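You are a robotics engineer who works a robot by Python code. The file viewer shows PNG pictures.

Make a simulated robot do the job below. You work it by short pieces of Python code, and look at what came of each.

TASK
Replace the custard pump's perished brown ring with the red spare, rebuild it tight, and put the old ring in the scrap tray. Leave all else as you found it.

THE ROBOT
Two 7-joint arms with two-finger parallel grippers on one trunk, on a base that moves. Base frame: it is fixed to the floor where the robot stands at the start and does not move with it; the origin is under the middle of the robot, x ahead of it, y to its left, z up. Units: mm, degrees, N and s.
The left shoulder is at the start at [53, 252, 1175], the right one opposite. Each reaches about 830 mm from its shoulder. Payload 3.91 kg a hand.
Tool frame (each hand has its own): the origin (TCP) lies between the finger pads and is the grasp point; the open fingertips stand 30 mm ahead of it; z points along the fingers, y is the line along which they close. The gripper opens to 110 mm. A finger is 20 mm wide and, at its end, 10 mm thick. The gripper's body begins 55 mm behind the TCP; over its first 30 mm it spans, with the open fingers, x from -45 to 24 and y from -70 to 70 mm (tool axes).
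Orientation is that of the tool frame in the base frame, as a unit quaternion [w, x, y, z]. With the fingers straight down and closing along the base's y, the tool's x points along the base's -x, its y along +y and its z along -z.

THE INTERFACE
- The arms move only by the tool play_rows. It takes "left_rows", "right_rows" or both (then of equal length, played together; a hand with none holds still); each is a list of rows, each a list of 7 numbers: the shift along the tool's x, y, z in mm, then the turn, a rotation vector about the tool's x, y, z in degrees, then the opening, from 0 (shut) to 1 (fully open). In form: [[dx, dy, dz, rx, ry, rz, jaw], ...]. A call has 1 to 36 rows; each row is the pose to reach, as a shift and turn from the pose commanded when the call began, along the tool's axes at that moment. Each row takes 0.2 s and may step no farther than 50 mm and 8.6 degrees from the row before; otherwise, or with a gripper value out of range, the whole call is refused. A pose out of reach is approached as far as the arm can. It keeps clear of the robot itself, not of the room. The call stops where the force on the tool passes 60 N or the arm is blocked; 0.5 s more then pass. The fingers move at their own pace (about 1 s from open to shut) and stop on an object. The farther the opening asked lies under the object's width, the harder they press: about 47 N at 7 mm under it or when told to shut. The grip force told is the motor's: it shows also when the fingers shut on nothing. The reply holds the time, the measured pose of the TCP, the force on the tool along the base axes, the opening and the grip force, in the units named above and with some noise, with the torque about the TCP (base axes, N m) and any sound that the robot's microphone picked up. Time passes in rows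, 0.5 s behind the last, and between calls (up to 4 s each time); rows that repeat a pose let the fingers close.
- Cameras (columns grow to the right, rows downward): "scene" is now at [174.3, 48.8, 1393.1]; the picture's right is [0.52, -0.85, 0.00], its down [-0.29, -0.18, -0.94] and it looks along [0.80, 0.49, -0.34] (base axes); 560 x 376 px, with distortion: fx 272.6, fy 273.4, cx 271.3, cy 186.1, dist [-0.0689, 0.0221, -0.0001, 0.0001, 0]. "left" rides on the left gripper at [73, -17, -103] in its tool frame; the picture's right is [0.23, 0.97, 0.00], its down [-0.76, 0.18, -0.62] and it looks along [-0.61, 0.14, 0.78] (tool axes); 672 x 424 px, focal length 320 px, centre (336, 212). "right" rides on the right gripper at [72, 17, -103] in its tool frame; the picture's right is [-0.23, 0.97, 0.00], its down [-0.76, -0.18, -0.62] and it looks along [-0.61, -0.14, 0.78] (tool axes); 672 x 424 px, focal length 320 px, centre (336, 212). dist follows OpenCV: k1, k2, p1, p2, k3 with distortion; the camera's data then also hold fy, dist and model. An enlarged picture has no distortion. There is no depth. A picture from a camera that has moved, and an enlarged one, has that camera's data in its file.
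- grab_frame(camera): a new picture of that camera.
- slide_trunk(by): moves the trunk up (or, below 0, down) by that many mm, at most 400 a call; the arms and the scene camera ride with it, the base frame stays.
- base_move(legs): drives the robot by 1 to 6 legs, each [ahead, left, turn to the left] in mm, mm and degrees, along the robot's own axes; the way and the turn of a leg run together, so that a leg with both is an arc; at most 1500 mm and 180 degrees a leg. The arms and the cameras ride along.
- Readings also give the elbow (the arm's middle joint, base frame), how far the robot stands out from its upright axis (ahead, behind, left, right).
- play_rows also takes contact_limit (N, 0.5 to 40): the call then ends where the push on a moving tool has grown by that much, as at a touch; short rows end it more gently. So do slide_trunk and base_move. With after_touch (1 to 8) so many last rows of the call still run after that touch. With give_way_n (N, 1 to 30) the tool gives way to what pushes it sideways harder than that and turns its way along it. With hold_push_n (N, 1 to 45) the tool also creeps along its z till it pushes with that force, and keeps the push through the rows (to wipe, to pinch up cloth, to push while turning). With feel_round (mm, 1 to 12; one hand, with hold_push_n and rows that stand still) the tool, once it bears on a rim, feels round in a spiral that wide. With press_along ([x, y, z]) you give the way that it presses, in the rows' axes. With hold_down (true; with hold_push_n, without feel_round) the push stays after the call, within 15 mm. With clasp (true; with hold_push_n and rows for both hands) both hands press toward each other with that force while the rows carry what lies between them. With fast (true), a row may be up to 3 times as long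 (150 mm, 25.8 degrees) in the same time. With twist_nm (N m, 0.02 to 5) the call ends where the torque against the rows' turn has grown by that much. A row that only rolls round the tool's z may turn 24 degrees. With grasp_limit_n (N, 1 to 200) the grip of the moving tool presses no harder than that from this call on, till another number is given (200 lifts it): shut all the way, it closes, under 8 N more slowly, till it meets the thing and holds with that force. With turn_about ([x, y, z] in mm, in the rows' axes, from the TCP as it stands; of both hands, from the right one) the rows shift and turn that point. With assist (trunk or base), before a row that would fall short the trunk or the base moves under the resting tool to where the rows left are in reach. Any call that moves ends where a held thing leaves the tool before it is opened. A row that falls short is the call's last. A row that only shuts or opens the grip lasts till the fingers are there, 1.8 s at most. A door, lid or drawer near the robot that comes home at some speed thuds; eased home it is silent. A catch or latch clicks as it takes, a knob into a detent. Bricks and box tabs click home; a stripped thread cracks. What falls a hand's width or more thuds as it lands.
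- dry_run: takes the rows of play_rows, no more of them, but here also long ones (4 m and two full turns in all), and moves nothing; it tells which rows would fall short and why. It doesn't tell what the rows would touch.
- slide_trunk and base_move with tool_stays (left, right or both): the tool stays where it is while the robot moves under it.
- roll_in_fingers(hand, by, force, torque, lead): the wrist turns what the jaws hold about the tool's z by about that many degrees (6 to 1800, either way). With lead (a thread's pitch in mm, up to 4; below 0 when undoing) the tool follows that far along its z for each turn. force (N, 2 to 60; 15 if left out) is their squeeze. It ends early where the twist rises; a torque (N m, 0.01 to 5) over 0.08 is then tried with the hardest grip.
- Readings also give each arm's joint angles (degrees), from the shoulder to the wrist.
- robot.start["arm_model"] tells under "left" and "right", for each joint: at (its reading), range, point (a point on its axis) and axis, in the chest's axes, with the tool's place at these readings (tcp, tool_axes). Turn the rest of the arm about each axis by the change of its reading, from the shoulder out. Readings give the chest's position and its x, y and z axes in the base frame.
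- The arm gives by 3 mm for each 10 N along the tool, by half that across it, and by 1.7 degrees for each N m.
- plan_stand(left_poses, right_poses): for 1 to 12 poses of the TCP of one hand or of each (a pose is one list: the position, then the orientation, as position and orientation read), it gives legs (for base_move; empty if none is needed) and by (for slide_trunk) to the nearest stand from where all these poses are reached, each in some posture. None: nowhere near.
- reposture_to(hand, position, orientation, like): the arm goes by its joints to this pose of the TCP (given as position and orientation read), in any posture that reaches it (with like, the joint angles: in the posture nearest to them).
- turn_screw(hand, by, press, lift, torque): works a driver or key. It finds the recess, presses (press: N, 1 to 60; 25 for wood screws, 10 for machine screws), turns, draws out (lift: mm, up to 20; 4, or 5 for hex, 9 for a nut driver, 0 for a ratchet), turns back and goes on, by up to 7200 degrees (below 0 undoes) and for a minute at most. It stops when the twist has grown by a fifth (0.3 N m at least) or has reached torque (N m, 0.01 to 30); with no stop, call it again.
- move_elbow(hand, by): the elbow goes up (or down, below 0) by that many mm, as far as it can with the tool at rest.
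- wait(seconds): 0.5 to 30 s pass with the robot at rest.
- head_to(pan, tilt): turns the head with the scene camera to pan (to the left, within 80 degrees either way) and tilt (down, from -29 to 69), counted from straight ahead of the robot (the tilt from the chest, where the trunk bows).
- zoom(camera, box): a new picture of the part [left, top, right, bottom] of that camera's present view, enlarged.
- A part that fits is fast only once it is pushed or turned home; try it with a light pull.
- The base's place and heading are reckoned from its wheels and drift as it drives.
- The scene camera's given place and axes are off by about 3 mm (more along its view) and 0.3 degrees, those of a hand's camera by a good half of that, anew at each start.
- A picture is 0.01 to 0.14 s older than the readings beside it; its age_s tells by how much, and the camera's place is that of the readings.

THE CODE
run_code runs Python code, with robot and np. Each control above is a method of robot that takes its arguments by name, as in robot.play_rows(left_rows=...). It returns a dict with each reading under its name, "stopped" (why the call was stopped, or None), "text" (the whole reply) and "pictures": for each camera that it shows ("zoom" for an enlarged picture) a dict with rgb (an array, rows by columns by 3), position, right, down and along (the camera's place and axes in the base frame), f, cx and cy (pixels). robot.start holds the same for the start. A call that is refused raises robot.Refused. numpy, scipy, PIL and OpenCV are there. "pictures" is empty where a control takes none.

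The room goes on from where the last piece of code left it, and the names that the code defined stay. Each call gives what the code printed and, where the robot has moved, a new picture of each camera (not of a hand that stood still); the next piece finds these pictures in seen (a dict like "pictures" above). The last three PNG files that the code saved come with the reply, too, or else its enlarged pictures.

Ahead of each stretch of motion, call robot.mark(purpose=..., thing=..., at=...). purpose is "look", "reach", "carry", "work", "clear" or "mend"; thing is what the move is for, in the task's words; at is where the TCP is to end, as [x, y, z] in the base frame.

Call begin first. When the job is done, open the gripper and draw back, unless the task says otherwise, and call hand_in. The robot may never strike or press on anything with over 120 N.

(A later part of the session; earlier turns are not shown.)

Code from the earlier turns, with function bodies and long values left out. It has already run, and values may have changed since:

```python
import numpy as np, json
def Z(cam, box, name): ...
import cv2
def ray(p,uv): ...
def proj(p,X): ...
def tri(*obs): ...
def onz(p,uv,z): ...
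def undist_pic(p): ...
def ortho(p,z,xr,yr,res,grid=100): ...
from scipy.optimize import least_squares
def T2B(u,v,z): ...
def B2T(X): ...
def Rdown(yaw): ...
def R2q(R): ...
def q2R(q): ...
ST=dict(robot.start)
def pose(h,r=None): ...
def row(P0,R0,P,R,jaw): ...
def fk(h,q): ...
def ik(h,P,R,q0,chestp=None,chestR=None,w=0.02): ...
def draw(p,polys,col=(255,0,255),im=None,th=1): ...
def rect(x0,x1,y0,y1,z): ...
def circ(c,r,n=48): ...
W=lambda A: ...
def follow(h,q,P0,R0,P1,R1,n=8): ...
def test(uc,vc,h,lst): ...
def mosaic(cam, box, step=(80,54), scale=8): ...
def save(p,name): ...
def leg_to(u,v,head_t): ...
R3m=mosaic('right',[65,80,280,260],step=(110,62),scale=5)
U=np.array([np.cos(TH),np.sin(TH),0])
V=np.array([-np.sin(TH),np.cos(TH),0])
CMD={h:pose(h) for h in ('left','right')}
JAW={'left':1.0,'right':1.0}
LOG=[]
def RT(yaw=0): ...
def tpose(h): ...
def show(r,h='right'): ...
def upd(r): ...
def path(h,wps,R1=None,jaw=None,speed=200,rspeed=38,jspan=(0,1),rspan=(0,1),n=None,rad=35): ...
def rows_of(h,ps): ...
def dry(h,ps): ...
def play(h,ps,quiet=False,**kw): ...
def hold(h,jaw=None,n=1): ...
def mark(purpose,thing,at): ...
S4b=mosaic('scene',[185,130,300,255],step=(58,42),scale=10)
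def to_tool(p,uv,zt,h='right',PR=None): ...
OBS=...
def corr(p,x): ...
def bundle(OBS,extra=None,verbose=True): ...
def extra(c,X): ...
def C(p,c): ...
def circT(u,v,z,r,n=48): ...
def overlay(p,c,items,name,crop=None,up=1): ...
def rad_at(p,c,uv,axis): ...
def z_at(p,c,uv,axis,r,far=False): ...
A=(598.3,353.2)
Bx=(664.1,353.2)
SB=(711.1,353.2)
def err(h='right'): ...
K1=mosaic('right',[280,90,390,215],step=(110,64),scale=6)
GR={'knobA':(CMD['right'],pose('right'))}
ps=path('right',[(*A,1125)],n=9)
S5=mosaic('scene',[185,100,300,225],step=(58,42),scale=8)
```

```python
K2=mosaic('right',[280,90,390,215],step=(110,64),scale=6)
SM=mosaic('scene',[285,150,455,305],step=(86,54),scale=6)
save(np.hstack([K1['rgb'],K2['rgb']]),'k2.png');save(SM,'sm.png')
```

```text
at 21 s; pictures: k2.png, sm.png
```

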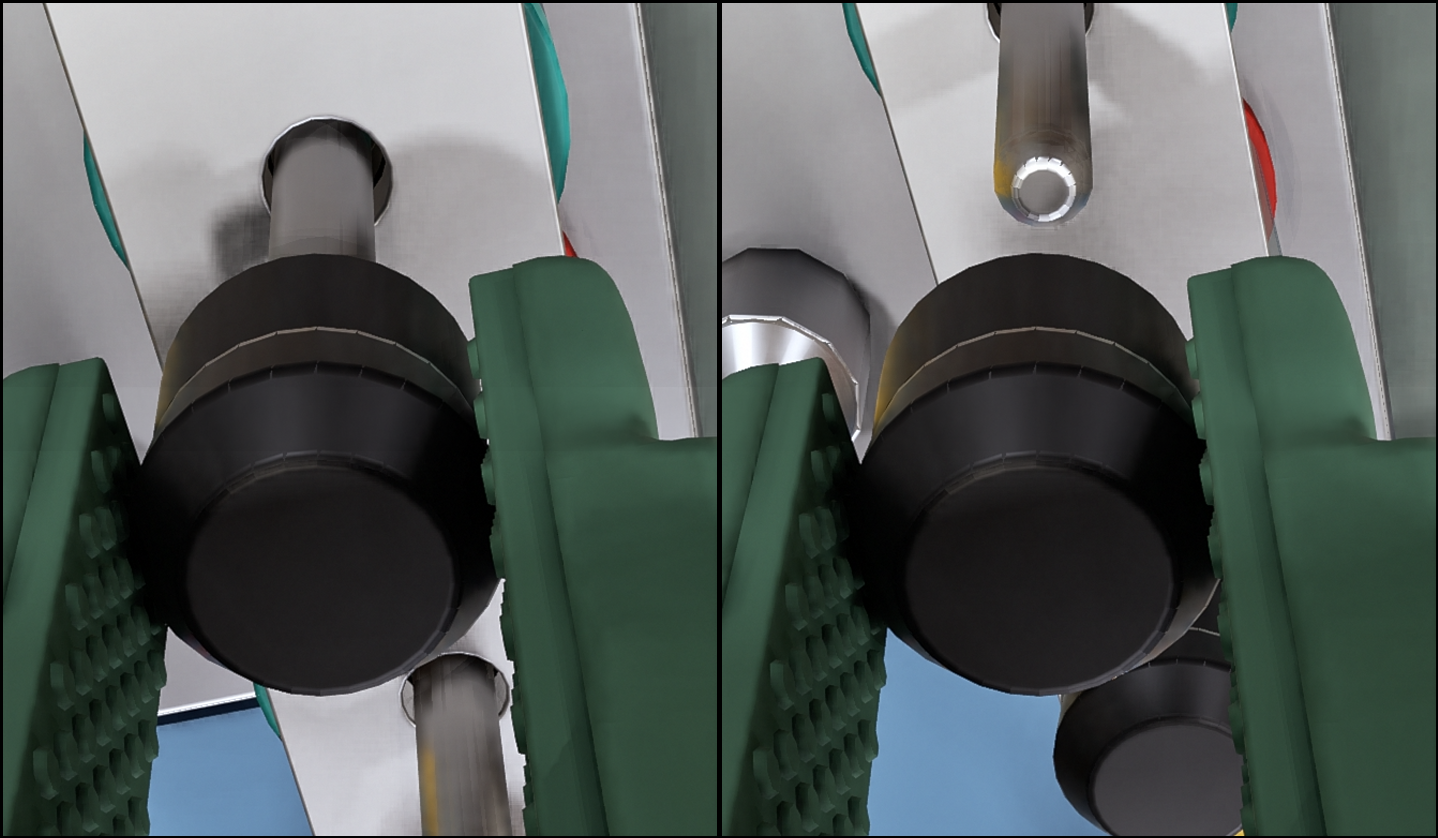

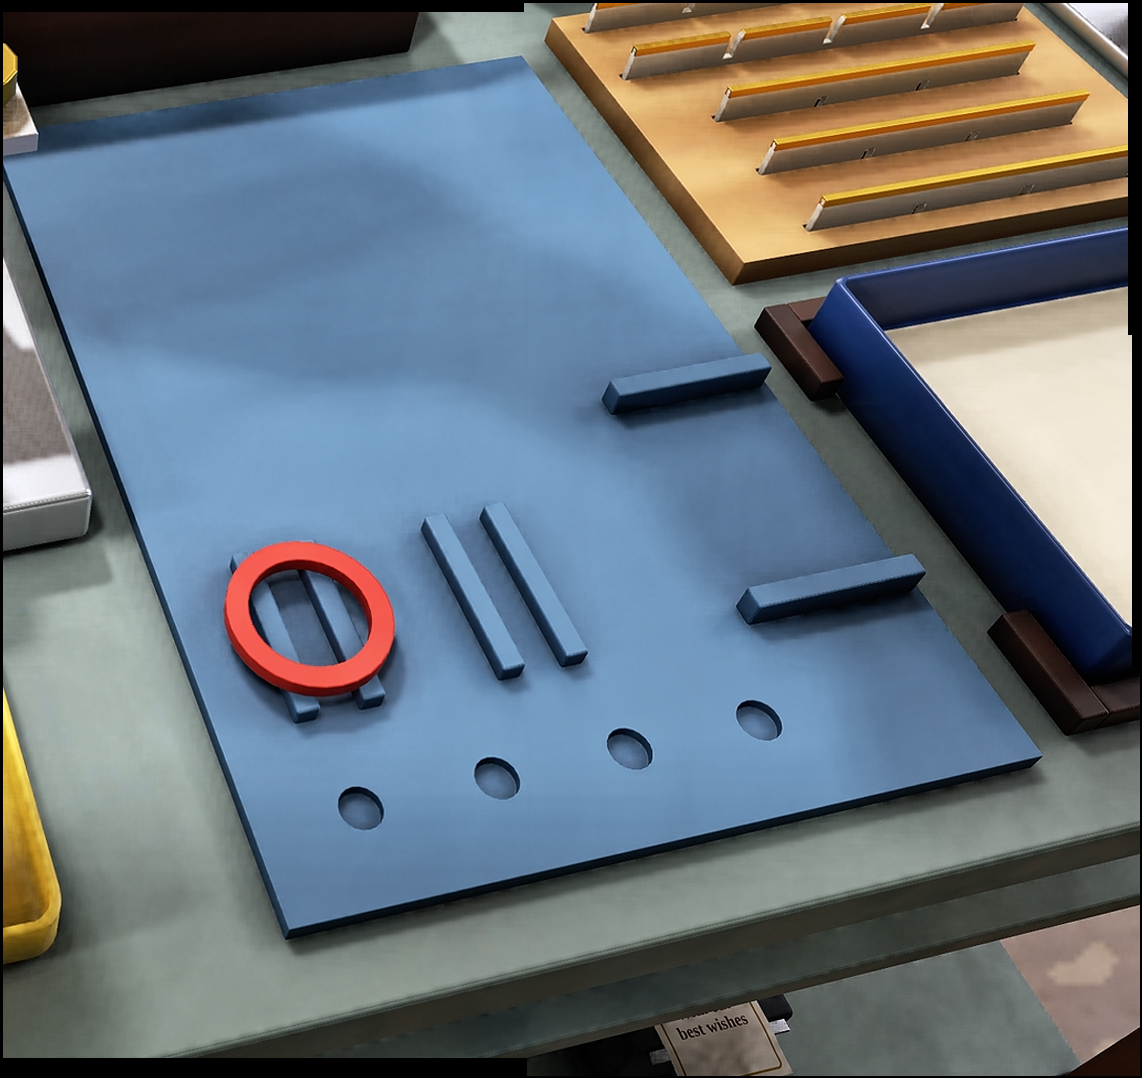

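```python
for n,o in [('mat fl',[(SM,'s',(288,930)),(R3m,'r',(728,35))]),('mat fr',[(SM,'s',(1041,757)),(R3m,'r',(19,191))]),('dimple',[(SM,'s',(360,807)),(R3m,'r',(664,150))]),('spare',[(SM,'s',(310,611)),(R3m,'r',(720,337))])]:
    X,e=tri(*[(C(p,c),uv) for p,c,uv in o]);print(n,B2T(X),e)
PARK={'knobA':(842,385),'knobB':(885,385),'nutA':(928,385),'nutB':(971,385)}
u,v=PARK['knobA']
mark('carry','black knob of the left piston',(u,v,902))
ps=path('right',[(u,v,1125),(u,v,916)],RT(0),rad=90,speed=250)
r=play('right',ps)
r=play('right',path('right',[(u,v,893)],n=7),contact_limit=3)
```

```text
mat fl [749.2 113.3 866.2] [0.6 0.6]
mat fr [986.1 107.  884.7] [0.4 0.4]
dimple [781.2 140.1 875.8] [0.5 0.5]
spare [787.  200.1 888.1] [0.7 0.7]
t=23.5 right uvz=[841.75, 384.18, 917.4] yaw=-0.32 lean=[0.01, 0.11] F=[-0.3  0.3 -1.3] T=[-0.025, 0.026, -0.01] w=26.0 gf=27.7 q=[116.6, 34.9, -108.9, 72.5, -82.0, 74.9, -52.5] stopped=None
    right joints allow a turn about the tool's z of : [230.0, -120.0]
t=25.1 right uvz=[841.84, 385.09, 904.6] yaw=-0.32 lean=[0.01, 0.11] F=[-0.4 -0.1 -0.5] T=[0.002, 0.01, 0.05] w=26.0 gf=27.7 q=[115.3, 34.6, -108.9, 72.1, -82.7, 73.8, -52.5] stopped=stopped in row 5 (right hand): the force on the tool changed by as much as was asked; the commanded pose now lies on the row's line, as far along as the tool got
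    right joints allow a turn about the tool's z of : [230.0, -120.0]
    stopped in row 5 (right hand) : the force on the tool changed by as much as was asked; the commanded pose now lies on the row's line, as far along as the tool got
at 25 s; pictures: scene, right
```

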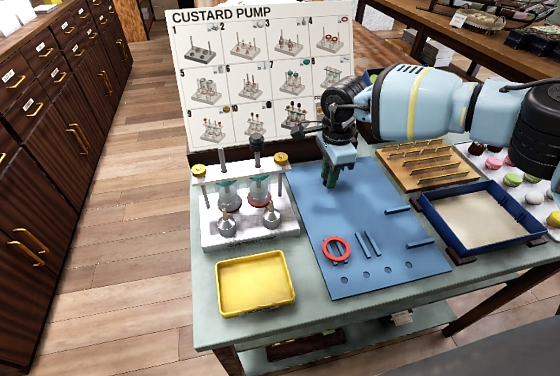

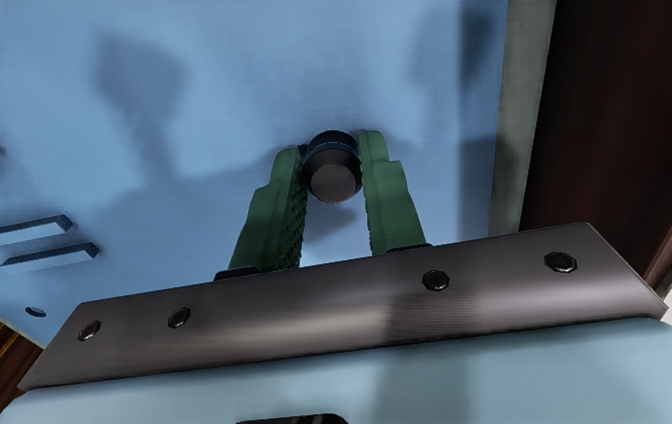

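```python
def play(h,ps,quiet=False,**kw):
    P0,R0=CMD[h]
    r=upd(robot.play_rows(**{h+'_rows':rows_of(h,ps)},**kw))
    if r['stopped'] or any(k in kw for k in('hold_push_n','give_way_n')) or any('short' in k for k in r):
        Pm,Rm=pose(h)
        if r['stopped'] and 'lies on the row' in r['stopped']:
            pts=[P0]+[p[0] for p in ps];Rs=[R0]+[p[1] for p in ps];best=None
            for i in range(len(ps)):
                d=pts[i+1]-pts[i]
                if d@d<1e-9: continue
                t=np.clip((Pm-pts[i])@d/(d@d),0,1);X=pts[i]+t*d;e=np.linalg.norm(X-Pm)
                if best is None or e<best[0]: best=(e,X,Rs[i+1])
            CMD[h]=(best[1],best[2]) if best else (Pm,Rm)
        else: CMD[h]=(Pm,Rm)
    else: CMD[h]=(ps[-1][0],ps[-1][1])
    JAW[h]=ps[-1][2]
    if not quiet: show(r,h)
    return r
def show(r,h='right'):
    P,yaw,lean=tpose(h)
    print(f"t={r['time_s']} {h} uvz={np.round(P,2).tolist()} yaw={yaw:.2f} lean={np.round(lean,2).tolist()} F={B2T(r[h+'_contact_force'])} T={np.round(B2T(r[h+'_torque']),3).tolist()} w={r[h+'_grip_width']} gf={r[h+'_grasp_force']} j7={r[h+'_joint angles'][6]} err={err(h)} stopped={(r['stopped'] or '')[:90]}")
    for k in r:
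        if k not in robot.start and not k.startswith('stopped') and 'joints allow' not in k: print('   ',k,':',r[k])
PUT={'knobA':tpose('right')[0]}
MAT=871.3
mark('clear','black knob of the left piston',(842,385,960))
r=play('right',hold('right',42/110))
mark('reach','black knob of the right piston',(*Bx,1070))
ps=path('right',[(842,385,1115),(*Bx,1115),(*Bx,1098)],RT(0),rad=80,speed=250)
r=play('right',ps)
K3=mosaic('right',[280,60,390,215],step=(110,78),scale=6);save(K3,'k3.png')
```

```text
t=25.6 right uvz=[841.82, 384.99, 904.6] yaw=-0.32 lean=[0.01, 0.11] F=[ 0.2 -0.2 -0.2] T=[0.029, -0.006, 0.04] w=42.3 gf=0.0 j7=-52.5 err=[-0.  -0.1  0. ] stopped=
    left_mean force : [-0.23, 0.11, 0.09]
    right_mean force : [0.04, -0.09, -0.26]
t=28.3 right uvz=[661.64, 352.34, 1100.1] yaw=-0.32 lean=[0.01, 0.11] F=[-0.1  0.1  0.2] T=[-0.018, 0.014, 0.02] w=42.3 gf=0.1 j7=-35.3 err=[-2.5 -0.9  2.1] stopped=
at 28 s; pictures: scene, right, k3.png
```

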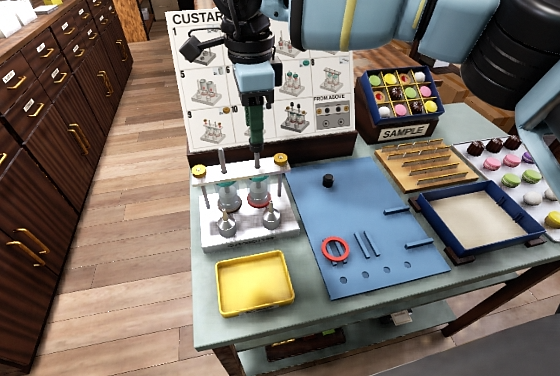

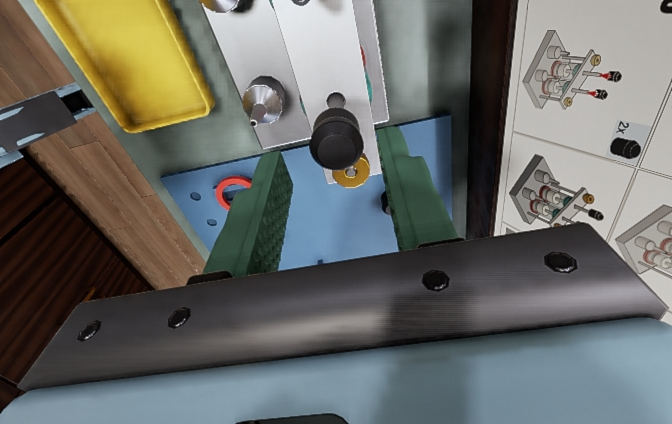

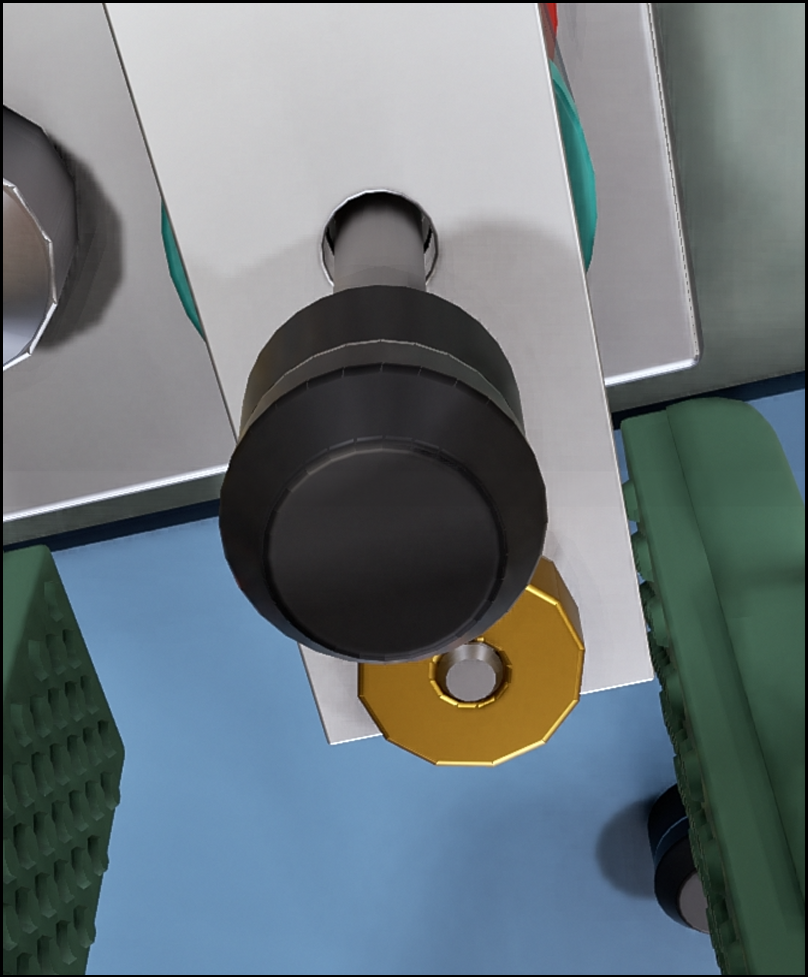

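```python
OBS['studB'].append(('r',K3,(471,678)));OBS['holeB'].append(('r',K3,(380,250)));OBS['knobB'].append(('r',K3,(385,548)));OBS['brBR'].append(('r',K3,(654,678)));OBS['brFR'].append(('r',K3,(331,744)))
CAL,PTS=bundle(OBS,extra)
def cpath(h,wps,*a,**k):
    e=err(h);return path(h,[np.array(w,float)-e for w in wps],*a,**k)
def close(ps,jaw=0.0): return ps+[(ps[-1][0],ps[-1][1],jaw)]
mark('reach','black knob of the right piston',(*Bx,1069.4))
r=play('right',close(cpath('right',[(*Bx,1069.4)],speed=80)))
GR['knobB']=(CMD['right'],pose('right'))
K4=mosaic('right',[280,90,390,215],step=(110,64),scale=6)
if 24<r['right_grip_width']<28:
    mark('work','black knob of the right piston',(*Bx,1122))
    c=B2T(CMD['right'][0])
    r=play('right',path('right',[(c[0],c[1],c[2]+53)],n=11),contact_limit=18)
K5=mosaic('right',[280,90,390,215],step=(110,64),scale=6)
save(np.hstack([K4['rgb'],K5['rgb']]),'k2.png')
```

```text
rms 0.7765244781201801 r [2.68, 0.2, 2.57, -0.08, -0.23, -0.18] s [-1.02, -0.32, 5.1, -0.0, -0.06, -0.4] l [-0.0, -0.0, 0.0, 0.0, -0.0, 0.0]
studA [ 551.9  352.7 1005.9] [0.4 0.4 1.2]
studB [ 710.6  352.6 1005.9] [0.5 0.4 1.2]
nozA [586.7 282.5 960.4] [0.4 0.3 1.2]
nozB [676.6 282.8 960.5] [0.4 0.3 1.2]
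holeA [598.6 352.6 989.8] [0.5 0.4 1.2]
holeB [664.  352.5 989.8] [0.4 0.3 1.2]
knobA [ 598.7  353.2 1060.6] [0.5 0.4 1.2]
knobB [ 663.6  353.  1060.8] [0.5 0.3 1.2]
brFL [535.6 332.1 987.6] [0.9 2.5 2.9]
brFR [726.5 331.  989.5] [0.5 0.4 1.3]
brBR [721.4 373.8 996.4] [1.8 0.5 2.6]
baseFL [533.6 256.  891.1] [0.4 0.4 1.3]
t=30.2 right uvz=[664.41, 353.4, 1067.6] yaw=-0.32 lean=[-0.1, 0.13] F=[0.9 0.3 0.1] T=[0.024, 0.015, 0.02] w=26.2 gf=27.3 j7=-34.7 err=[-2.2 -0.7  0.3] stopped=
t=33.1 right uvz=[667.52, 355.1, 1120.4] yaw=-0.32 lean=[-0.09, 0.24] F=[-1.6  0.1 -0.5] T=[-0.01, 0.002, -0.02] w=26.2 gf=27.9 j7=-36.7 err=[1.  1.  0.1] stopped=
    heard : pop
at 33 s; pictures: scene, right, k2.png
```

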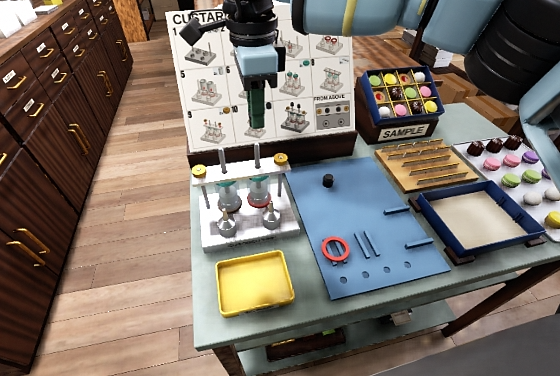

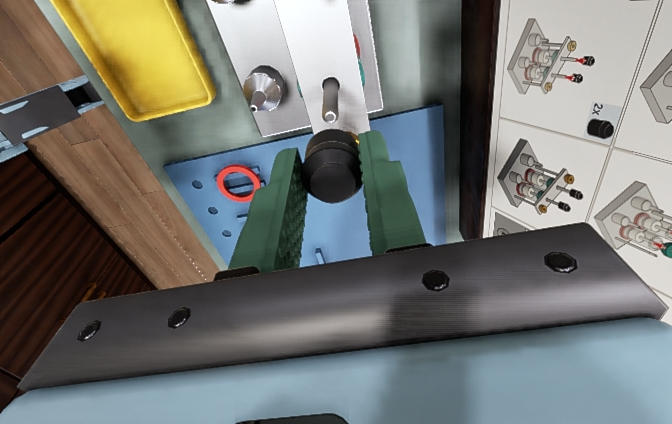

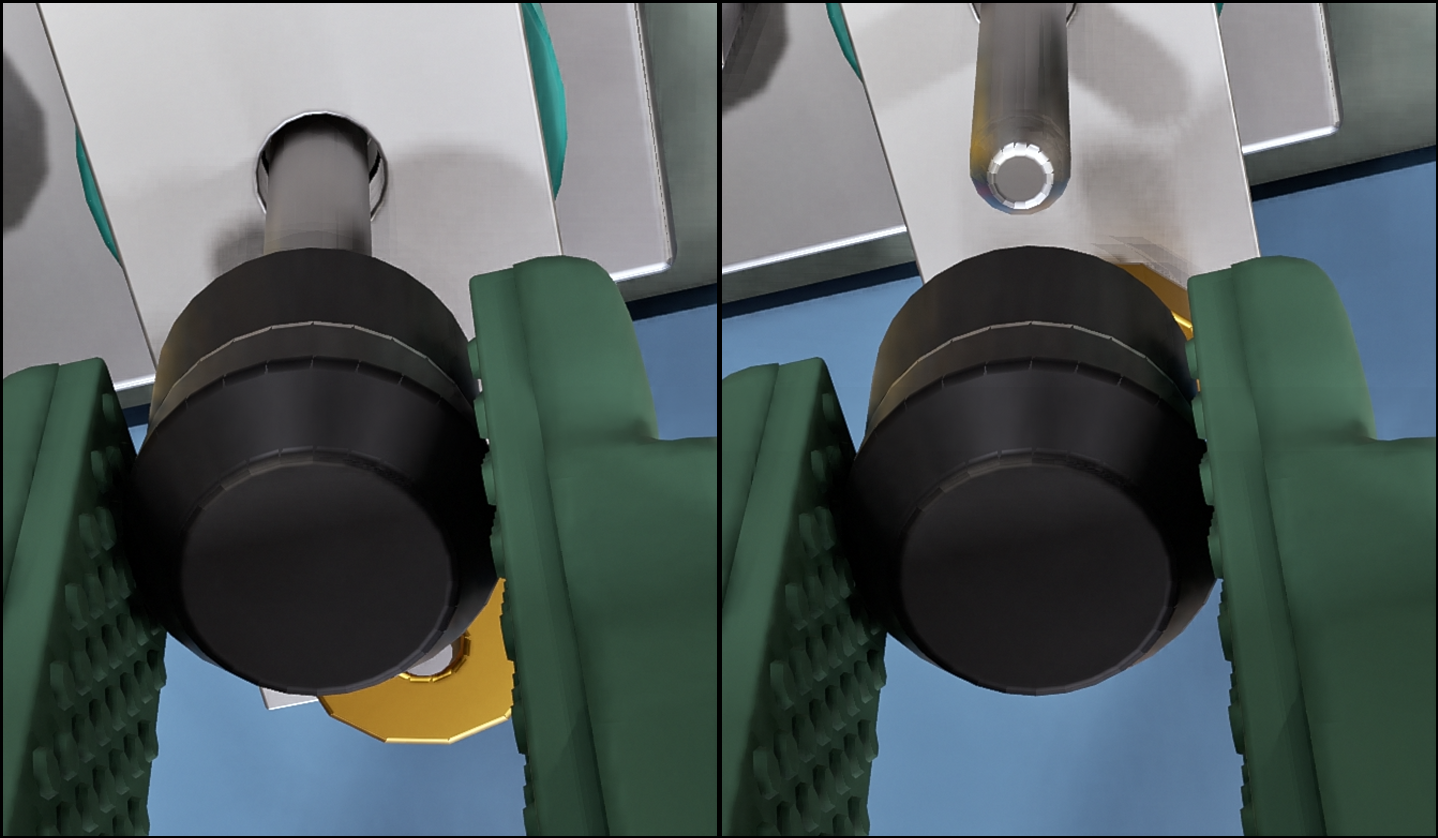

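```python
u,v=PARK['knobB']
mark('carry','black knob of the right piston',(u,v,903))
r=play('right',path('right',[(u,v,1120),(u,v,909)],RT(0),rad=100,speed=250))
c=B2T(CMD['right'][0])
r=play('right',path('right',[(c[0],c[1],896)],n=5),contact_limit=3)
PUT['knobB']=tpose('right')[0]
if r['stopped']:
    mark('clear','black knob of the right piston',(u,v,960))
    r=play('right',hold('right',42/110))
    mark('reach','right brass nut',(*SB,1026))
    r=play('right',path('right',[(u,v,1085),(711,352.7,1085),(711,352.7,1052)],RT(0),rad=70,speed=250))
    N1=mosaic('right',[270,70,400,215],step=(130,74),scale=6);save(N1,'n1.png')
```

```text
t=36.0 right uvz=[884.76, 386.13, 907.9] yaw=-0.32 lean=[-0.09, 0.24] F=[-0.3  0.9 -0.5] T=[0.01, 0.049, -0.01] w=26.2 gf=27.4 j7=-57.5 err=[-0.2  1.1 -1.1] stopped=
t=37.3 right uvz=[886.38, 385.08, 904.0] yaw=-0.32 lean=[-0.1, 0.13] F=[ 0.5  0.3 -0.6] T=[0.029, -0.006, 0.0] w=26.2 gf=27.3 j7=-57.8 err=[1.4 0.1 0. ] stopped=stopped in row 4 (right hand): the force on the tool changed by as much as was asked; the 
t=37.8 right uvz=[886.36, 384.98, 904.0] yaw=-0.32 lean=[-0.1, 0.13] F=[-0.3  0.1 -0.4] T=[0.018, -0.014, 0.01] w=42.3 gf=0.0 j7=-57.8 err=[ 1.4 -0.   0. ] stopped=
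    left_mean force : [0.2, -0.11, -0.2]
    right_mean force : [0.07, -0.05, 0.08]
t=40.3 right uvz=[710.02, 350.2, 1052.6] yaw=-0.32 lean=[0.01, 0.11] F=[ 0.1 -0.  -0.4] T=[0.0, 0.0, 0.01] w=42.3 gf=0.2 j7=-35.9 err=[-1.  -2.5  0.6] stopped=
at 40 s; pictures: scene, right, n1.png
```

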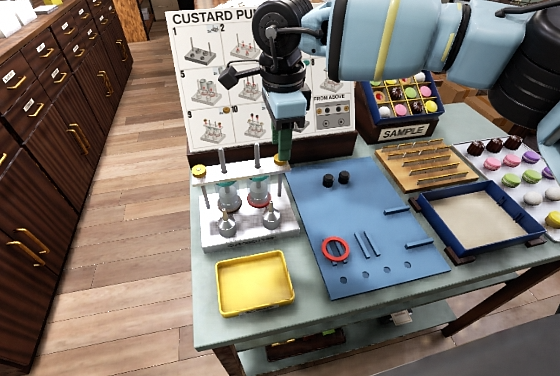

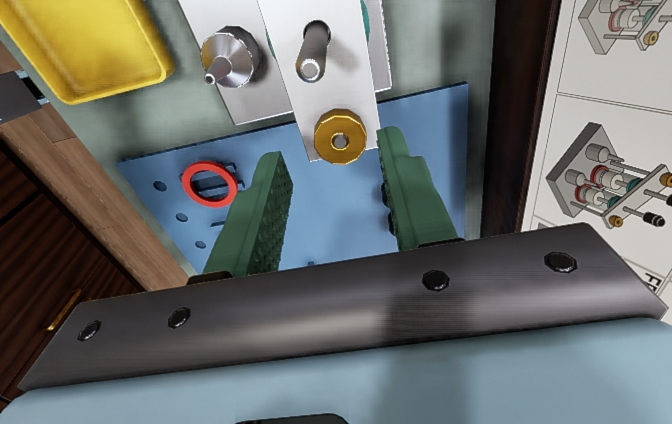

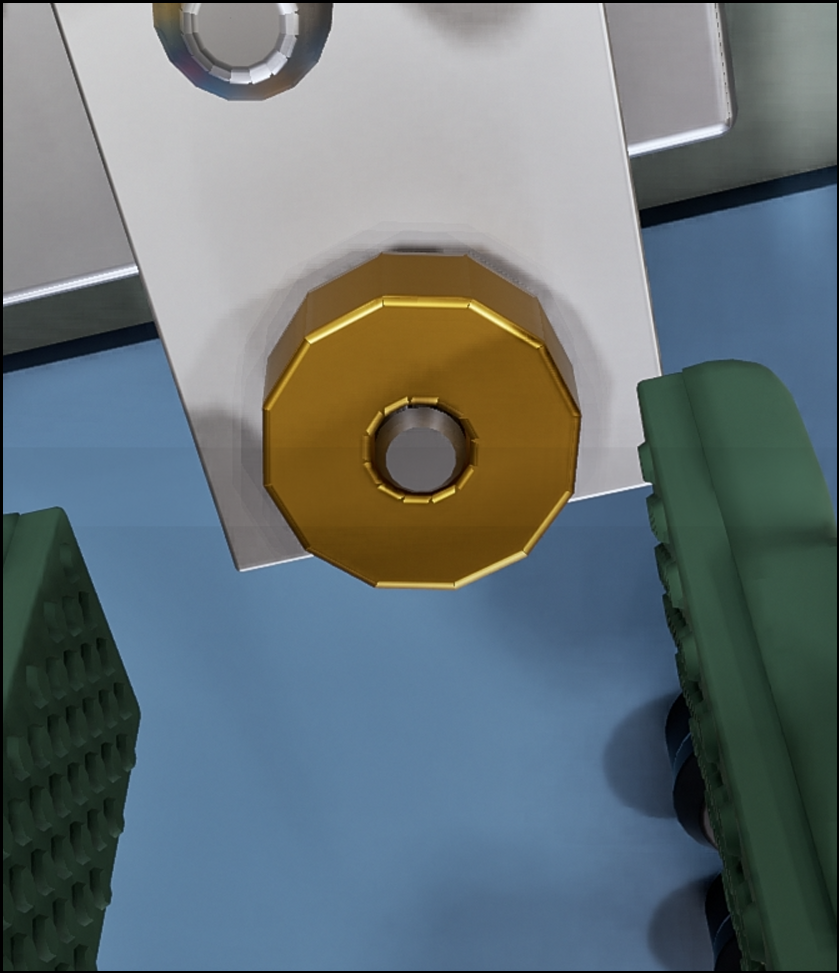

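```python
for l in LOG: print(l['time_s'],l['robot x, y, heading'],l['chest position'],l['chest axes'][0],l['left_position'],l['right_orientation'])
OBS['studB'].append(('r',N1,(421,459)));OBS['brBR']=[('r',K3,(654,678))];OBS['brFR'].append(('r',N1,(239,571)))
CAL,PTS=bundle(OBS,extra)
q=C(N1,'r')
vs=np.array([B2T(onz(q,uv,1004.8)) for uv in [(382,297),(470,299),(543,346),(580,416),(574,492),(526,555),(455,588),(375,586),(305,551),(264,484),(264,409),(305,341)]])
c=vs.mean(0);print(c,np.linalg.norm(vs-c,axis=1),np.degrees(np.arctan2(*(vs-c)[:,1::-1].T))%30)
print('stud',B2T(onz(q,(421,459),1006)),'nut bottom edge',z_at(N1,'r',(425,253),c[:2],13.5))
```

```text
13.1 [620.0, -100.4, 102.9] [613.1, -65.0, 1185.1] [-0.2066, 0.9002, -0.3834] [47.3, 127.0, 1246.2] [0.001, -0.104, 0.995, -0.001]
14.4 [620.0, -100.4, 102.9] [613.0, -65.0, 1185.1] [-0.2066, 0.9002, -0.3835] [47.2, 127.0, 1246.1] [0.0, -0.105, 0.995, -0.001]
16.6 [620.0, -100.4, 102.9] [611.2, -64.9, 1182.3] [-0.206, 0.898, -0.3888] [47.2, 127.0, 1246.1] [-0.001, -0.1, 0.995, 0.001]
18.3 [620.0, -100.4, 102.9] [611.1, -64.8, 1182.3] [-0.206, 0.898, -0.3889] [47.1, 127.1, 1246.1] [-0.001, -0.1, 0.995, 0.0]
20.6 [620.0, -100.3, 102.9] [611.2, -64.8, 1182.3] [-0.206, 0.898, -0.3889] [47.2, 127.2, 1246.1] [-0.001, -0.1, 0.995, 0.001]
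23.5 [620.0, -100.4, 102.9] [611.2, -64.8, 1182.1] [-0.206, 0.8978, -0.3893] [47.3, 127.0, 1246.2] [0.0, -0.1, 0.995, 0.001]
25.1 [620.0, -100.3, 102.9] [611.2, -64.9, 1182.1] [-0.206, 0.8978, -0.3893] [47.2, 127.0, 1246.1] [0.0, -0.1, 0.995, 0.001]
25.6 [620.0, -100.4, 102.9] [611.2, -64.9, 1182.1] [-0.206, 0.8978, -0.3893] [47.2, 127.0, 1246.2] [0.0, -0.1, 0.995, 0.001]
28.3 [620.0, -100.3, 102.9] [611.5, -65.0, 1185.1] [-0.2066, 0.9002, -0.3834] [47.3, 127.2, 1246.2] [0.0, -0.1, 0.995, 0.001]
30.2 [620.0, -100.4, 102.9] [611.4, -65.2, 1185.1] [-0.2066, 0.9002, -0.3833] [47.2, 127.0, 1246.1] [-0.001, -0.1, 0.995, 0.001]
33.1 [620.0, -100.4, 102.9] [611.5, -65.3, 1185.1] [-0.2066, 0.9002, -0.3832] [47.3, 126.9, 1246.1] [-0.001, -0.1, 0.995, 0.002]
36.0 [620.0, -100.4, 102.9] [611.0, -64.1, 1183.0] [-0.2063, 0.8992, -0.3858] [47.4, 126.9, 1246.3] [-0.001, -0.1, 0.995, 0.002]
37.3 [620.0, -100.3, 102.9] [610.9, -64.0, 1182.9] [-0.2063, 0.8991, -0.386] [47.3, 127.0, 1246.1] [-0.001, -0.1, 0.995, 0.001]
37.8 [620.0, -100.4, 102.9] [610.9, -64.0, 1183.0] [-0.2063, 0.8992, -0.3859] [47.2, 127.0, 1246.2] [-0.001, -0.1, 0.995, 0.001]
40.3 [620.0, -100.4, 102.9] [611.0, -64.9, 1184.3] [-0.2065, 0.8999, -0.384] [47.3, 126.9, 1246.2] [0.0, -0.1, 0.995, 0.001]
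rms 0.7868619039640002 r [2.78, 0.28, 2.84, -0.06, -0.25, -0.17] s [-0.94, -0.34, 5.17, -0.02, -0.05, -0.39] l [0.0, 0.0, -0.0, 0.0, -0.0, -0.0]
studA [ 552.1  352.7 1005.8] [0.4 0.4 1.2]
studB [ 710.7  352.4 1005.9] [0.5 0.3 1.2]
nozA [586.8 282.5 960.3] [0.4 0.3 1.2]
nozB [676.7 282.8 960.3] [0.4 0.3 1.2]
holeA [598.8 352.6 989.7] [0.4 0.4 1.2]
holeB [664.2 352.5 989.7] [0.4 0.3 1.2]
knobA [ 598.8  353.2 1060.5] [0.5 0.4 1.2]
knobB [ 663.8  353.  1060.6] [0.5 0.3 1.1]
brFL [535.8 332.  987.5] [0.9 2.5 2.9]
brFR [726.4 330.9 989.4] [0.5 0.3 1.2]
baseFL [533.7 256.  891. ] [0.4 0.4 1.3]
[ 710.6  352.3 1004.8] [13.7 13.7 13.5 13.6 13.7 13.6 13.5 13.5 13.8 13.6 13.5 13.5] [29.9  0.3 29.7  0.   0.5 29.9  0.2 29.9  0.2 29.6  0.4  0.8]
stud [ 710.7  352.3 1006. ] nut bottom edge 995.7476090908765
at 40 s; pictures: none, as the robot has not moved
```

```python
A=(598.7,352.6);Bx=(664.2,352.5);SA=(551.9,352.7);SB=(710.8,352.4)
mark('reach','right brass nut',(*SB,1024))
r=play('right',cpath('right',[(*SB,1024)],RT(-14.7),jaw=36/110,speed=70))
```

```text
t=41.3 right uvz=[709.95, 353.79, 1022.9] yaw=-14.78 lean=[0.16, 0.2] F=[ 0.9  1.2 -0.3] T=[-0.035, 0.028, 0.01] w=36.1 gf=0.1 j7=-21.7 err=[-1.8 -1.1 -0.5] stopped=
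at 41 s; pictures: scene, right
```

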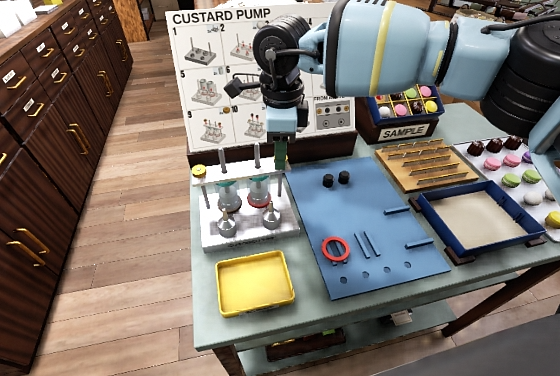

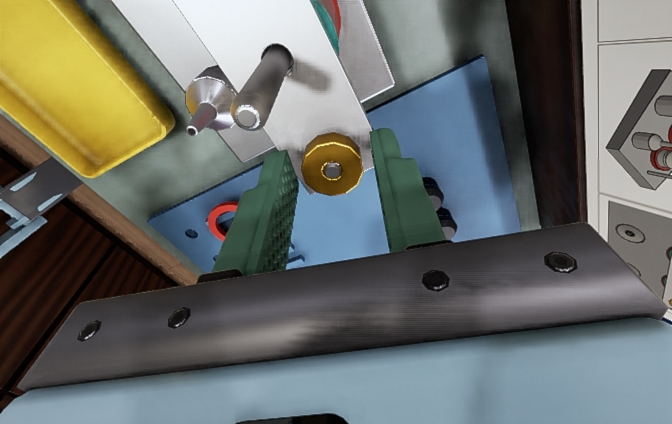

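```python
ps=close(cpath('right',[(*SB,1023.3)],jaw=31/110,n=2))
r=play('right',ps,grasp_limit_n=45)
NB0=mosaic('right',[280,100,390,215],step=(110,58),scale=6)
mark('work','right brass nut',(*SB,1024))
c=B2T(CMD['right'][0])
ps=path('right',[c+[0,0,1e-3]],RT(-10.7),n=3);ps+=[ps[-1]]*2
r=play('right',ps)
NB1=mosaic('right',[280,100,390,215],step=(110,58),scale=6)
save(np.hstack([NB0['rgb'],NB1['rgb']]),'n.png')
```

```text
t=42.4 right uvz=[712.93, 353.38, 1024.3] yaw=-14.78 lean=[0.19, 0.31] F=[0.4 3.7 0. ] T=[0.066, -0.024, -0.04] w=26.1 gf=46.8 j7=-21.5 err=[ 0.3 -0.1  0.5] stopped=
t=43.5 right uvz=[712.93, 353.38, 1024.3] yaw=-11.11 lean=[0.16, 0.2] F=[-1.2  2.3 -1. ] T=[-0.022, -0.006, -0.06] w=26.1 gf=47.2 j7=-25.2 err=[ 0.3 -0.1  0.5] stopped=
    left_mean force : [0.12, 0.26, 0.44]
    right_mean force : [-0.55, 2.52, 0.01]
at 44 s; pictures: scene, right, n.png
```

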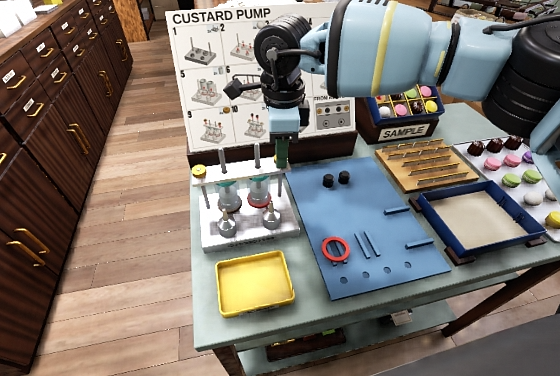

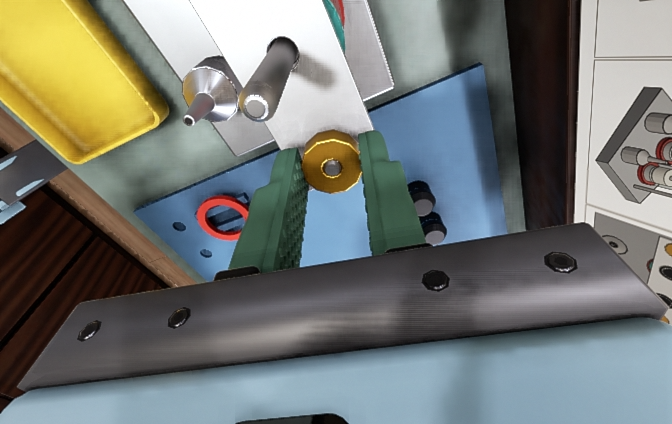

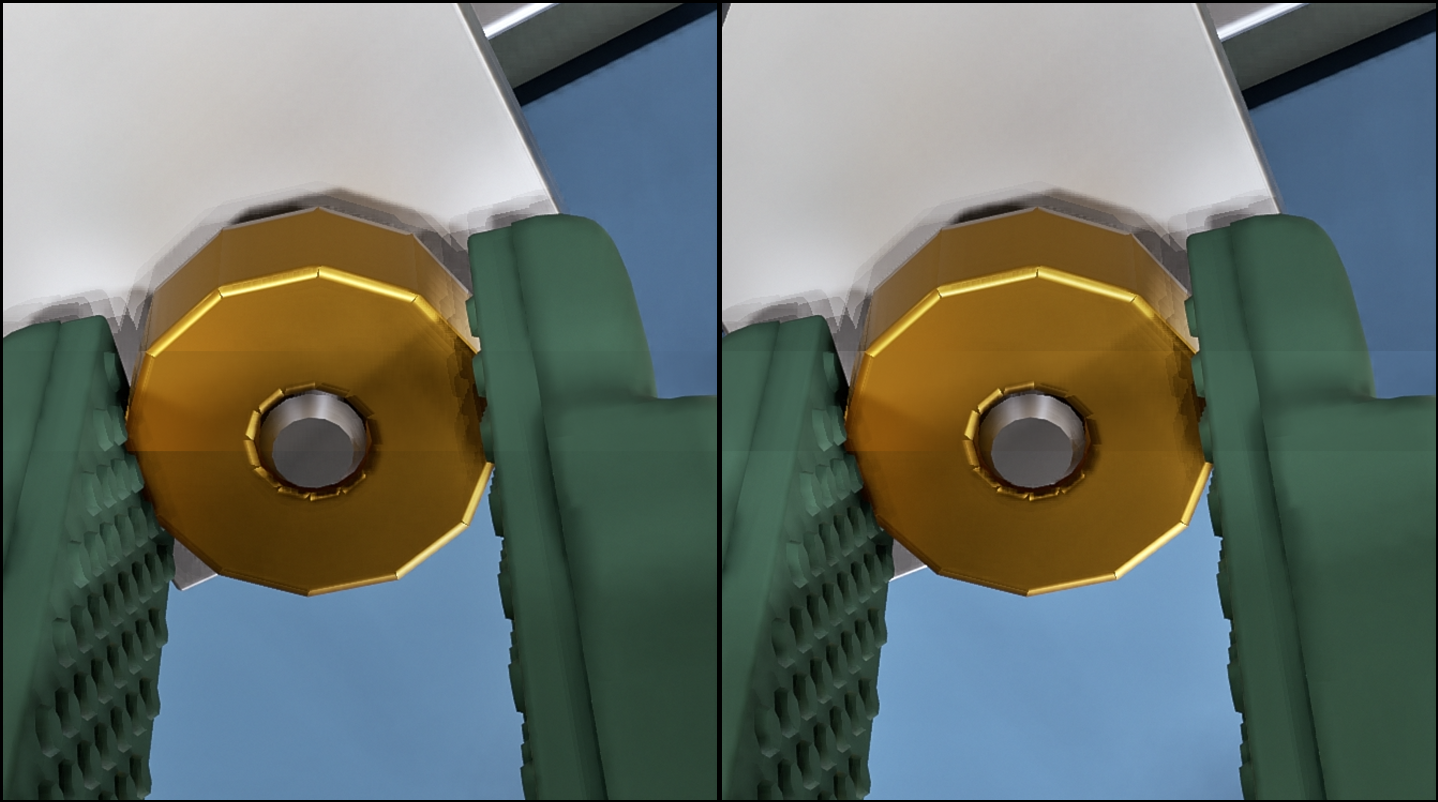

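```python
q=C(NB1,'r')
print(to_tool(q,(311,453),18.3),B2T(onz(q,(311,453),1006)))
vs=np.array([B2T(onz(q,uv,1004.8)) for uv in [(319,267),(416,298),(468,524),(398,578),(307,596),(148,354),(219,291)]])
print(np.degrees(np.arctan2(*(vs-B2T(onz(q,(311,453),1006)))[:,1::-1].T))%30)
import inspect
print([m for m in dir(robot) if not m.startswith('_')])
try: print(inspect.signature(robot.roll_in_fingers), robot.roll_in_fingers.__doc__)
except Exception as e: print(e)
```

```text
[ 2.2 -0.3 18.3] [ 710.8  353.5 1006. ]
[3.1 3.6 5.2 4.7 3.9 3.  2.8]
['Refused', 'start']
(**given) None
at 44 s; pictures: none, as the robot has not moved
```

```python
SB=(710.8,353.5)
ps=hold('right',33/110)
JAW['right']=33/110
ps+=cpath('right',[(*SB,1024)],n=2);ps+=[ps[-1]]
r=play('right',ps)
```

```text
t=44.7 right uvz=[709.59, 353.05, 1024.3] yaw=-10.65 lean=[0.16, 0.2] F=[-0.5  0.  -0.4] T=[0.01, 0.049, -0.03] w=33.0 gf=0.2 j7=-25.7 err=[-0.9 -0.6  0.8] stopped=
at 45 s; pictures: scene, right
```

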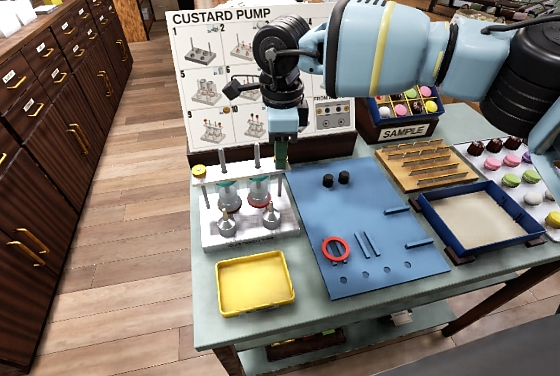

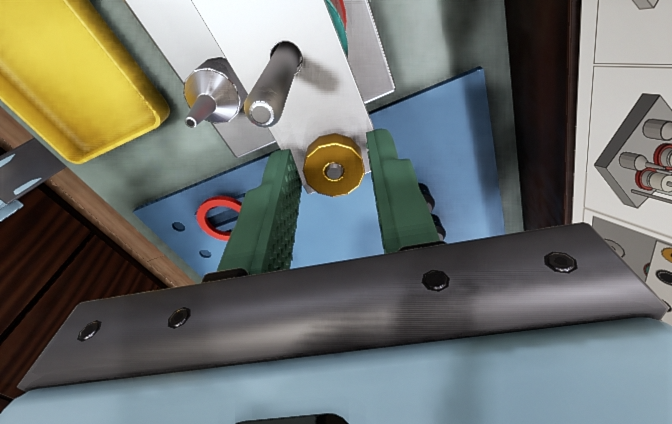

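```python
def roll(h,**kw):
    r=upd(robot.roll_in_fingers(hand=h,**kw))
    CMD[h]=pose(h);JAW[h]=r[h+'_grip_width']/110
    show(r,h);return r
mark('work','right brass nut',(*SB,1026))
r=roll('right',by=-360,force=20,torque=0.5,lead=-2)
NB2=mosaic('right',[280,100,390,215],step=(110,58),scale=6)
S6=mosaic('scene',[250,130,310,185],step=(60,55),scale=10)
save(NB2,'n.png');save(S6,'s6.png')
```

```text
t=78.1 right uvz=[713.4, 353.18, 1025.0] yaw=-10.65 lean=[-0.29, 0.29] F=[ 0.2 -0.5  0. ] T=[0.012, 0.008, -0.01] w=41.4 gf=0.0 j7=-24.7 err=[0. 0. 0.] stopped=
    left_mean force : [0.08, -0.03, -0.28]
    right_mean force : [0.07, -0.11, -0.2]
    fingers rolled : -360.0
    strokes : 4
at 78 s; pictures: scene, right, n.png, s6.png
```

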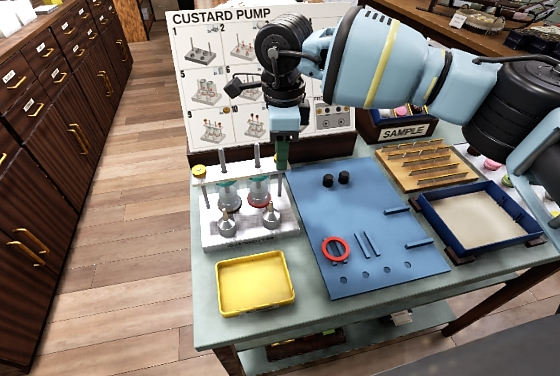

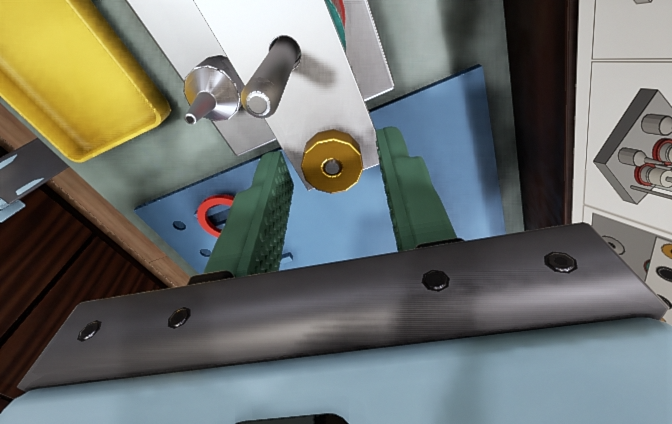

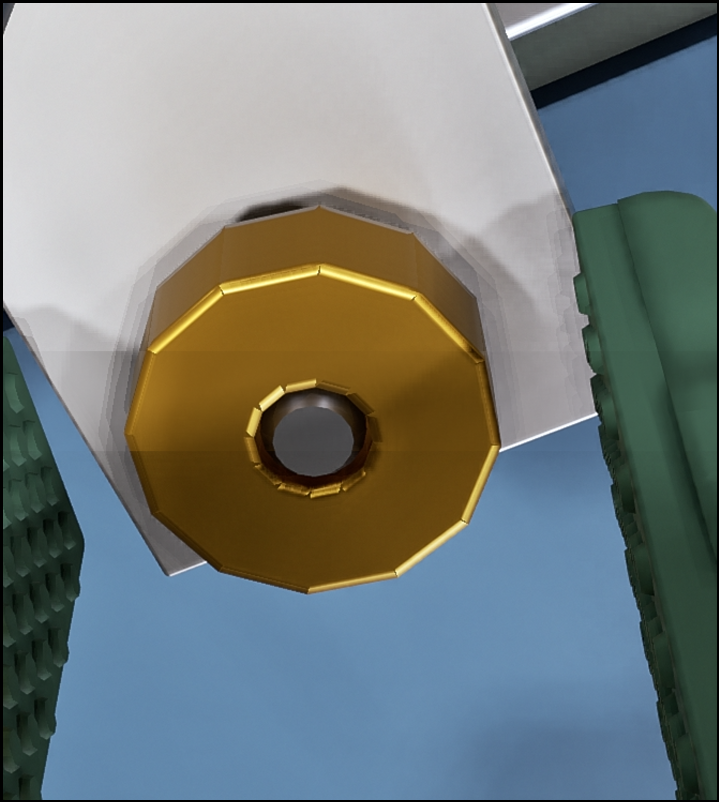

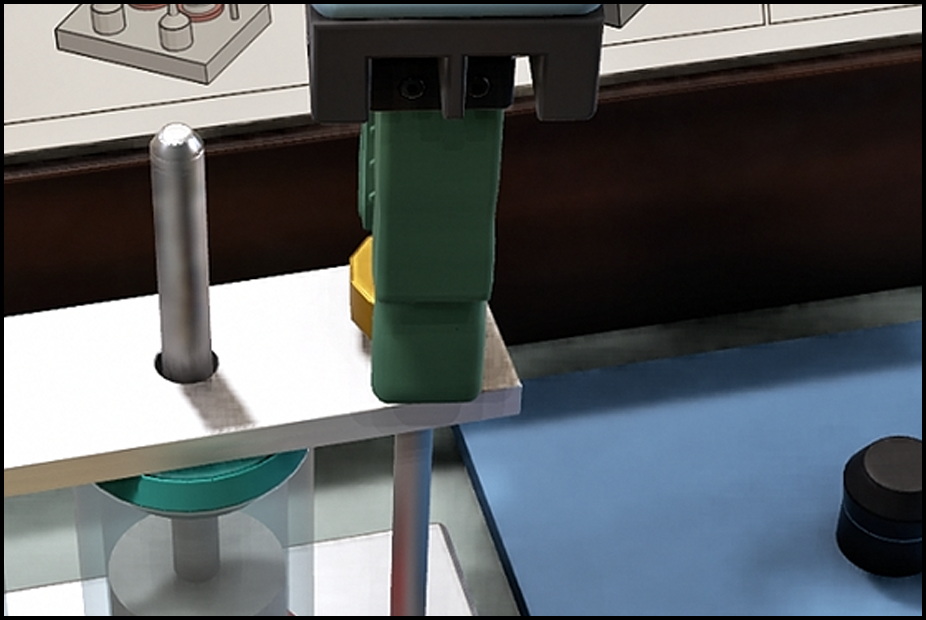

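```python
def poly_fit(p,c,uvs,z0,axis=None,R=None):
    # fit a level regular 12-gon (vertex list, any subset) -> centre, z, phase, given R or axis
    q=C(p,c)
    def f(x):
        res=[]
        for uv in uvs:
            X=B2T(onz(q,uv,x[2]));d=X[:2]-x[:2];a=np.degrees(np.arctan2(d[1],d[0]))
            res+=[np.linalg.norm(d)-x[4],np.radians((a-x[3]+15)%30-15)*13]
        if axis is not None: res+=list(10*(x[:2]-axis))
        if R is not None: res+=[10*(x[4]-R)]
        return res
    vs=np.array([B2T(onz(q,uv,z0)) for uv in uvs]);c0=vs.mean(0) if axis is None else np.r_[axis,z0]
    best=min((least_squares(f,[c0[0],c0[1],z0,ph,13.6]) for ph in (0,10,20)),key=lambda s:s.cost)
    return best.x
s1=B2T(onz(C(NB1,'r'),(311,453),1006));s2=B2T(onz(C(NB2,'r'),(312,441),1006));print(s1,s2)
print(poly_fit(NB1,'r',[(319,267),(416,298),(468,524),(398,578),(307,596),(148,354),(219,291)],1005,s1[:2]))
print(poly_fit(NB2,'r',[(320,264),(416,296),(484,362),(500,447),(468,522),(397,576),(307,593),(221,570),(153,514),(125,434),(149,351),(221,289)],1005,s2[:2]))
print(ST['right_joint angles'],ST['chest position'],B2T(ST['right_elbow']))
print(r['text'])
```

```text
[ 710.8  353.5 1006. ] [ 711.5  352.9 1006. ]
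[ 710.8  353.5 1004.5    3.7   13.5]
[ 711.5  352.9 1005.8   34.1   13.7]
[115.2, 25.3, -87.3, 78.6, -88.5, 93.9, -24.7] [611.1, -63.6, 1184.7] [ 947.6  150.8 1196.5]
time_s: 78.1
left_position: [47.2, 127.0, 1246.2]
left_orientation: [0.0, 0.782, -0.623, 0.001]
left_contact_force: [0.4, -0.3, 0.0]
left_mean force: [0.08, -0.03, -0.28]
left_torque: [0.01, -0.01, 0.0]
left_grip_width: 109.9
left_grasp_force: 0.1
left_joint angles: [32.3, 118.2, 10.5, 97.5, 121.6, -105.1, 12.1]
left_elbow: [77.7, -167.8, 1338.8]
right_position: [626.1, 491.6, 1025.0]
right_orientation: [-0.003, -0.01, 1.0, 0.002]
right_contact_force: [0.3, -0.4, 0.0]
right_mean force: [0.07, -0.11, -0.2]
right_torque: [0.01, 0.01, -0.01]
right_grip_width: 41.4
right_grasp_force: 0.0
right_joint angles: [115.2, 25.3, -87.3, 78.6, -88.5, 93.9, -24.7]
right_elbow: [896.7, 341.4, 1196.5]
trunk travel left (down, up): [-436.0, 78.0]
robot x, y, heading: [620.0, -100.4, 102.9]
stands out: [633.0, 280.0, 615.0, 436.0]
chest position: [611.1, -63.6, 1184.7]
chest axes: [[-0.2065, 0.8999, -0.3841], [-0.9747, -0.2236, 0.0], [-0.0859, 0.3744, 0.9233]]
head pan, tilt: [-14.0, 46.0]
fingers rolled: -360.0
strokes: 4
at 78 s; pictures: none, as the robot has not moved
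```

```python
import time
def spin(h,deg,dz=0,jaw=None,base=None,step=24):
    P,R=base or CMD[h];n=int(np.ceil(abs(deg)/step));j=JAW[h] if jaw is None else jaw
    return [[0,0,-dz*k/n,0,0,deg*k/n,j] for k in range(1,n+1)]
print(robot.dry_run(right_rows=spin('right',180))['text'])
print(robot.dry_run(right_rows=spin('right',-135))['text'])
```

```text
every row is in reach
every row is in reach
at 78 s; pictures: scene
```

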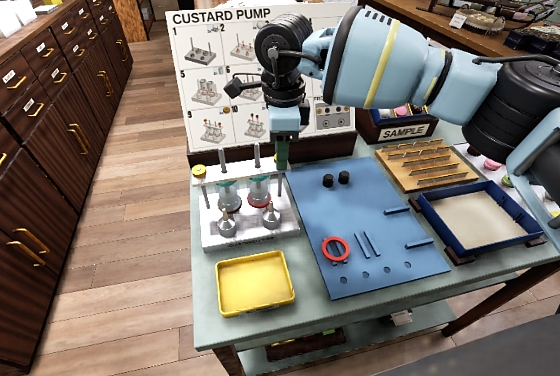

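```python
def locate(pref,cref,X,pnew,cnew,half=22,search=25):
    """template-match the patch around 3D point X (base frame) from pref into pnew (similar view); gives shift on X's level"""
    a=C(pref,cref);b=C(pnew,cnew)
    # warp both to a level plane patch
    res=0.2
    def patch(q,n):
        g=(np.arange(-n,n+1))*res
        G=X+g[None,:,None]*U-g[:,None,None]*V
        uv=proj(q,G.reshape(-1,3)).reshape(2*n+1,2*n+1,2).astype(np.float32)
        return cv2.remap(cv2.cvtColor(q['rgb'],cv2.COLOR_RGB2GRAY),uv[...,0],uv[...,1],cv2.INTER_CUBIC)
    t=patch(a,half);s=patch(b,half+search)
    m=cv2.matchTemplate(s,t,cv2.TM_CCOEFF_NORMED);j,i=np.unravel_index(m.argmax(),m.shape)
    return np.array([(i-search)*res,-(j-search)*res]),round(float(m.max()),2)
def pump_check():
    S=mosaic('scene',[185,130,300,255],step=(58,42),scale=10)
    for k in ('nozA','nozB','baseFL'): print(k,*locate(S4b,'s',PTS[k],S,'s'),end='; ')
    print('tray',*locate(S4b,'s',onz(C(S4b,'s'),(975,1215),887),S,'s',half=40),'plinth',*locate(S4b,'s',onz(C(S4b,'s'),(90,222),947),S,'s',half=30))
    return S
S=pump_check()
```

```text
nozA [0. 0.] 0.95; nozB [0. 0.] 0.96; baseFL [0. 0.] 0.99; tray [ 0.  -0.2] 0.99 plinth [0. 0.] 0.99
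at 78 s; pictures: 243_zoom.png, 244_zoom.png, 245_zoom.png
```

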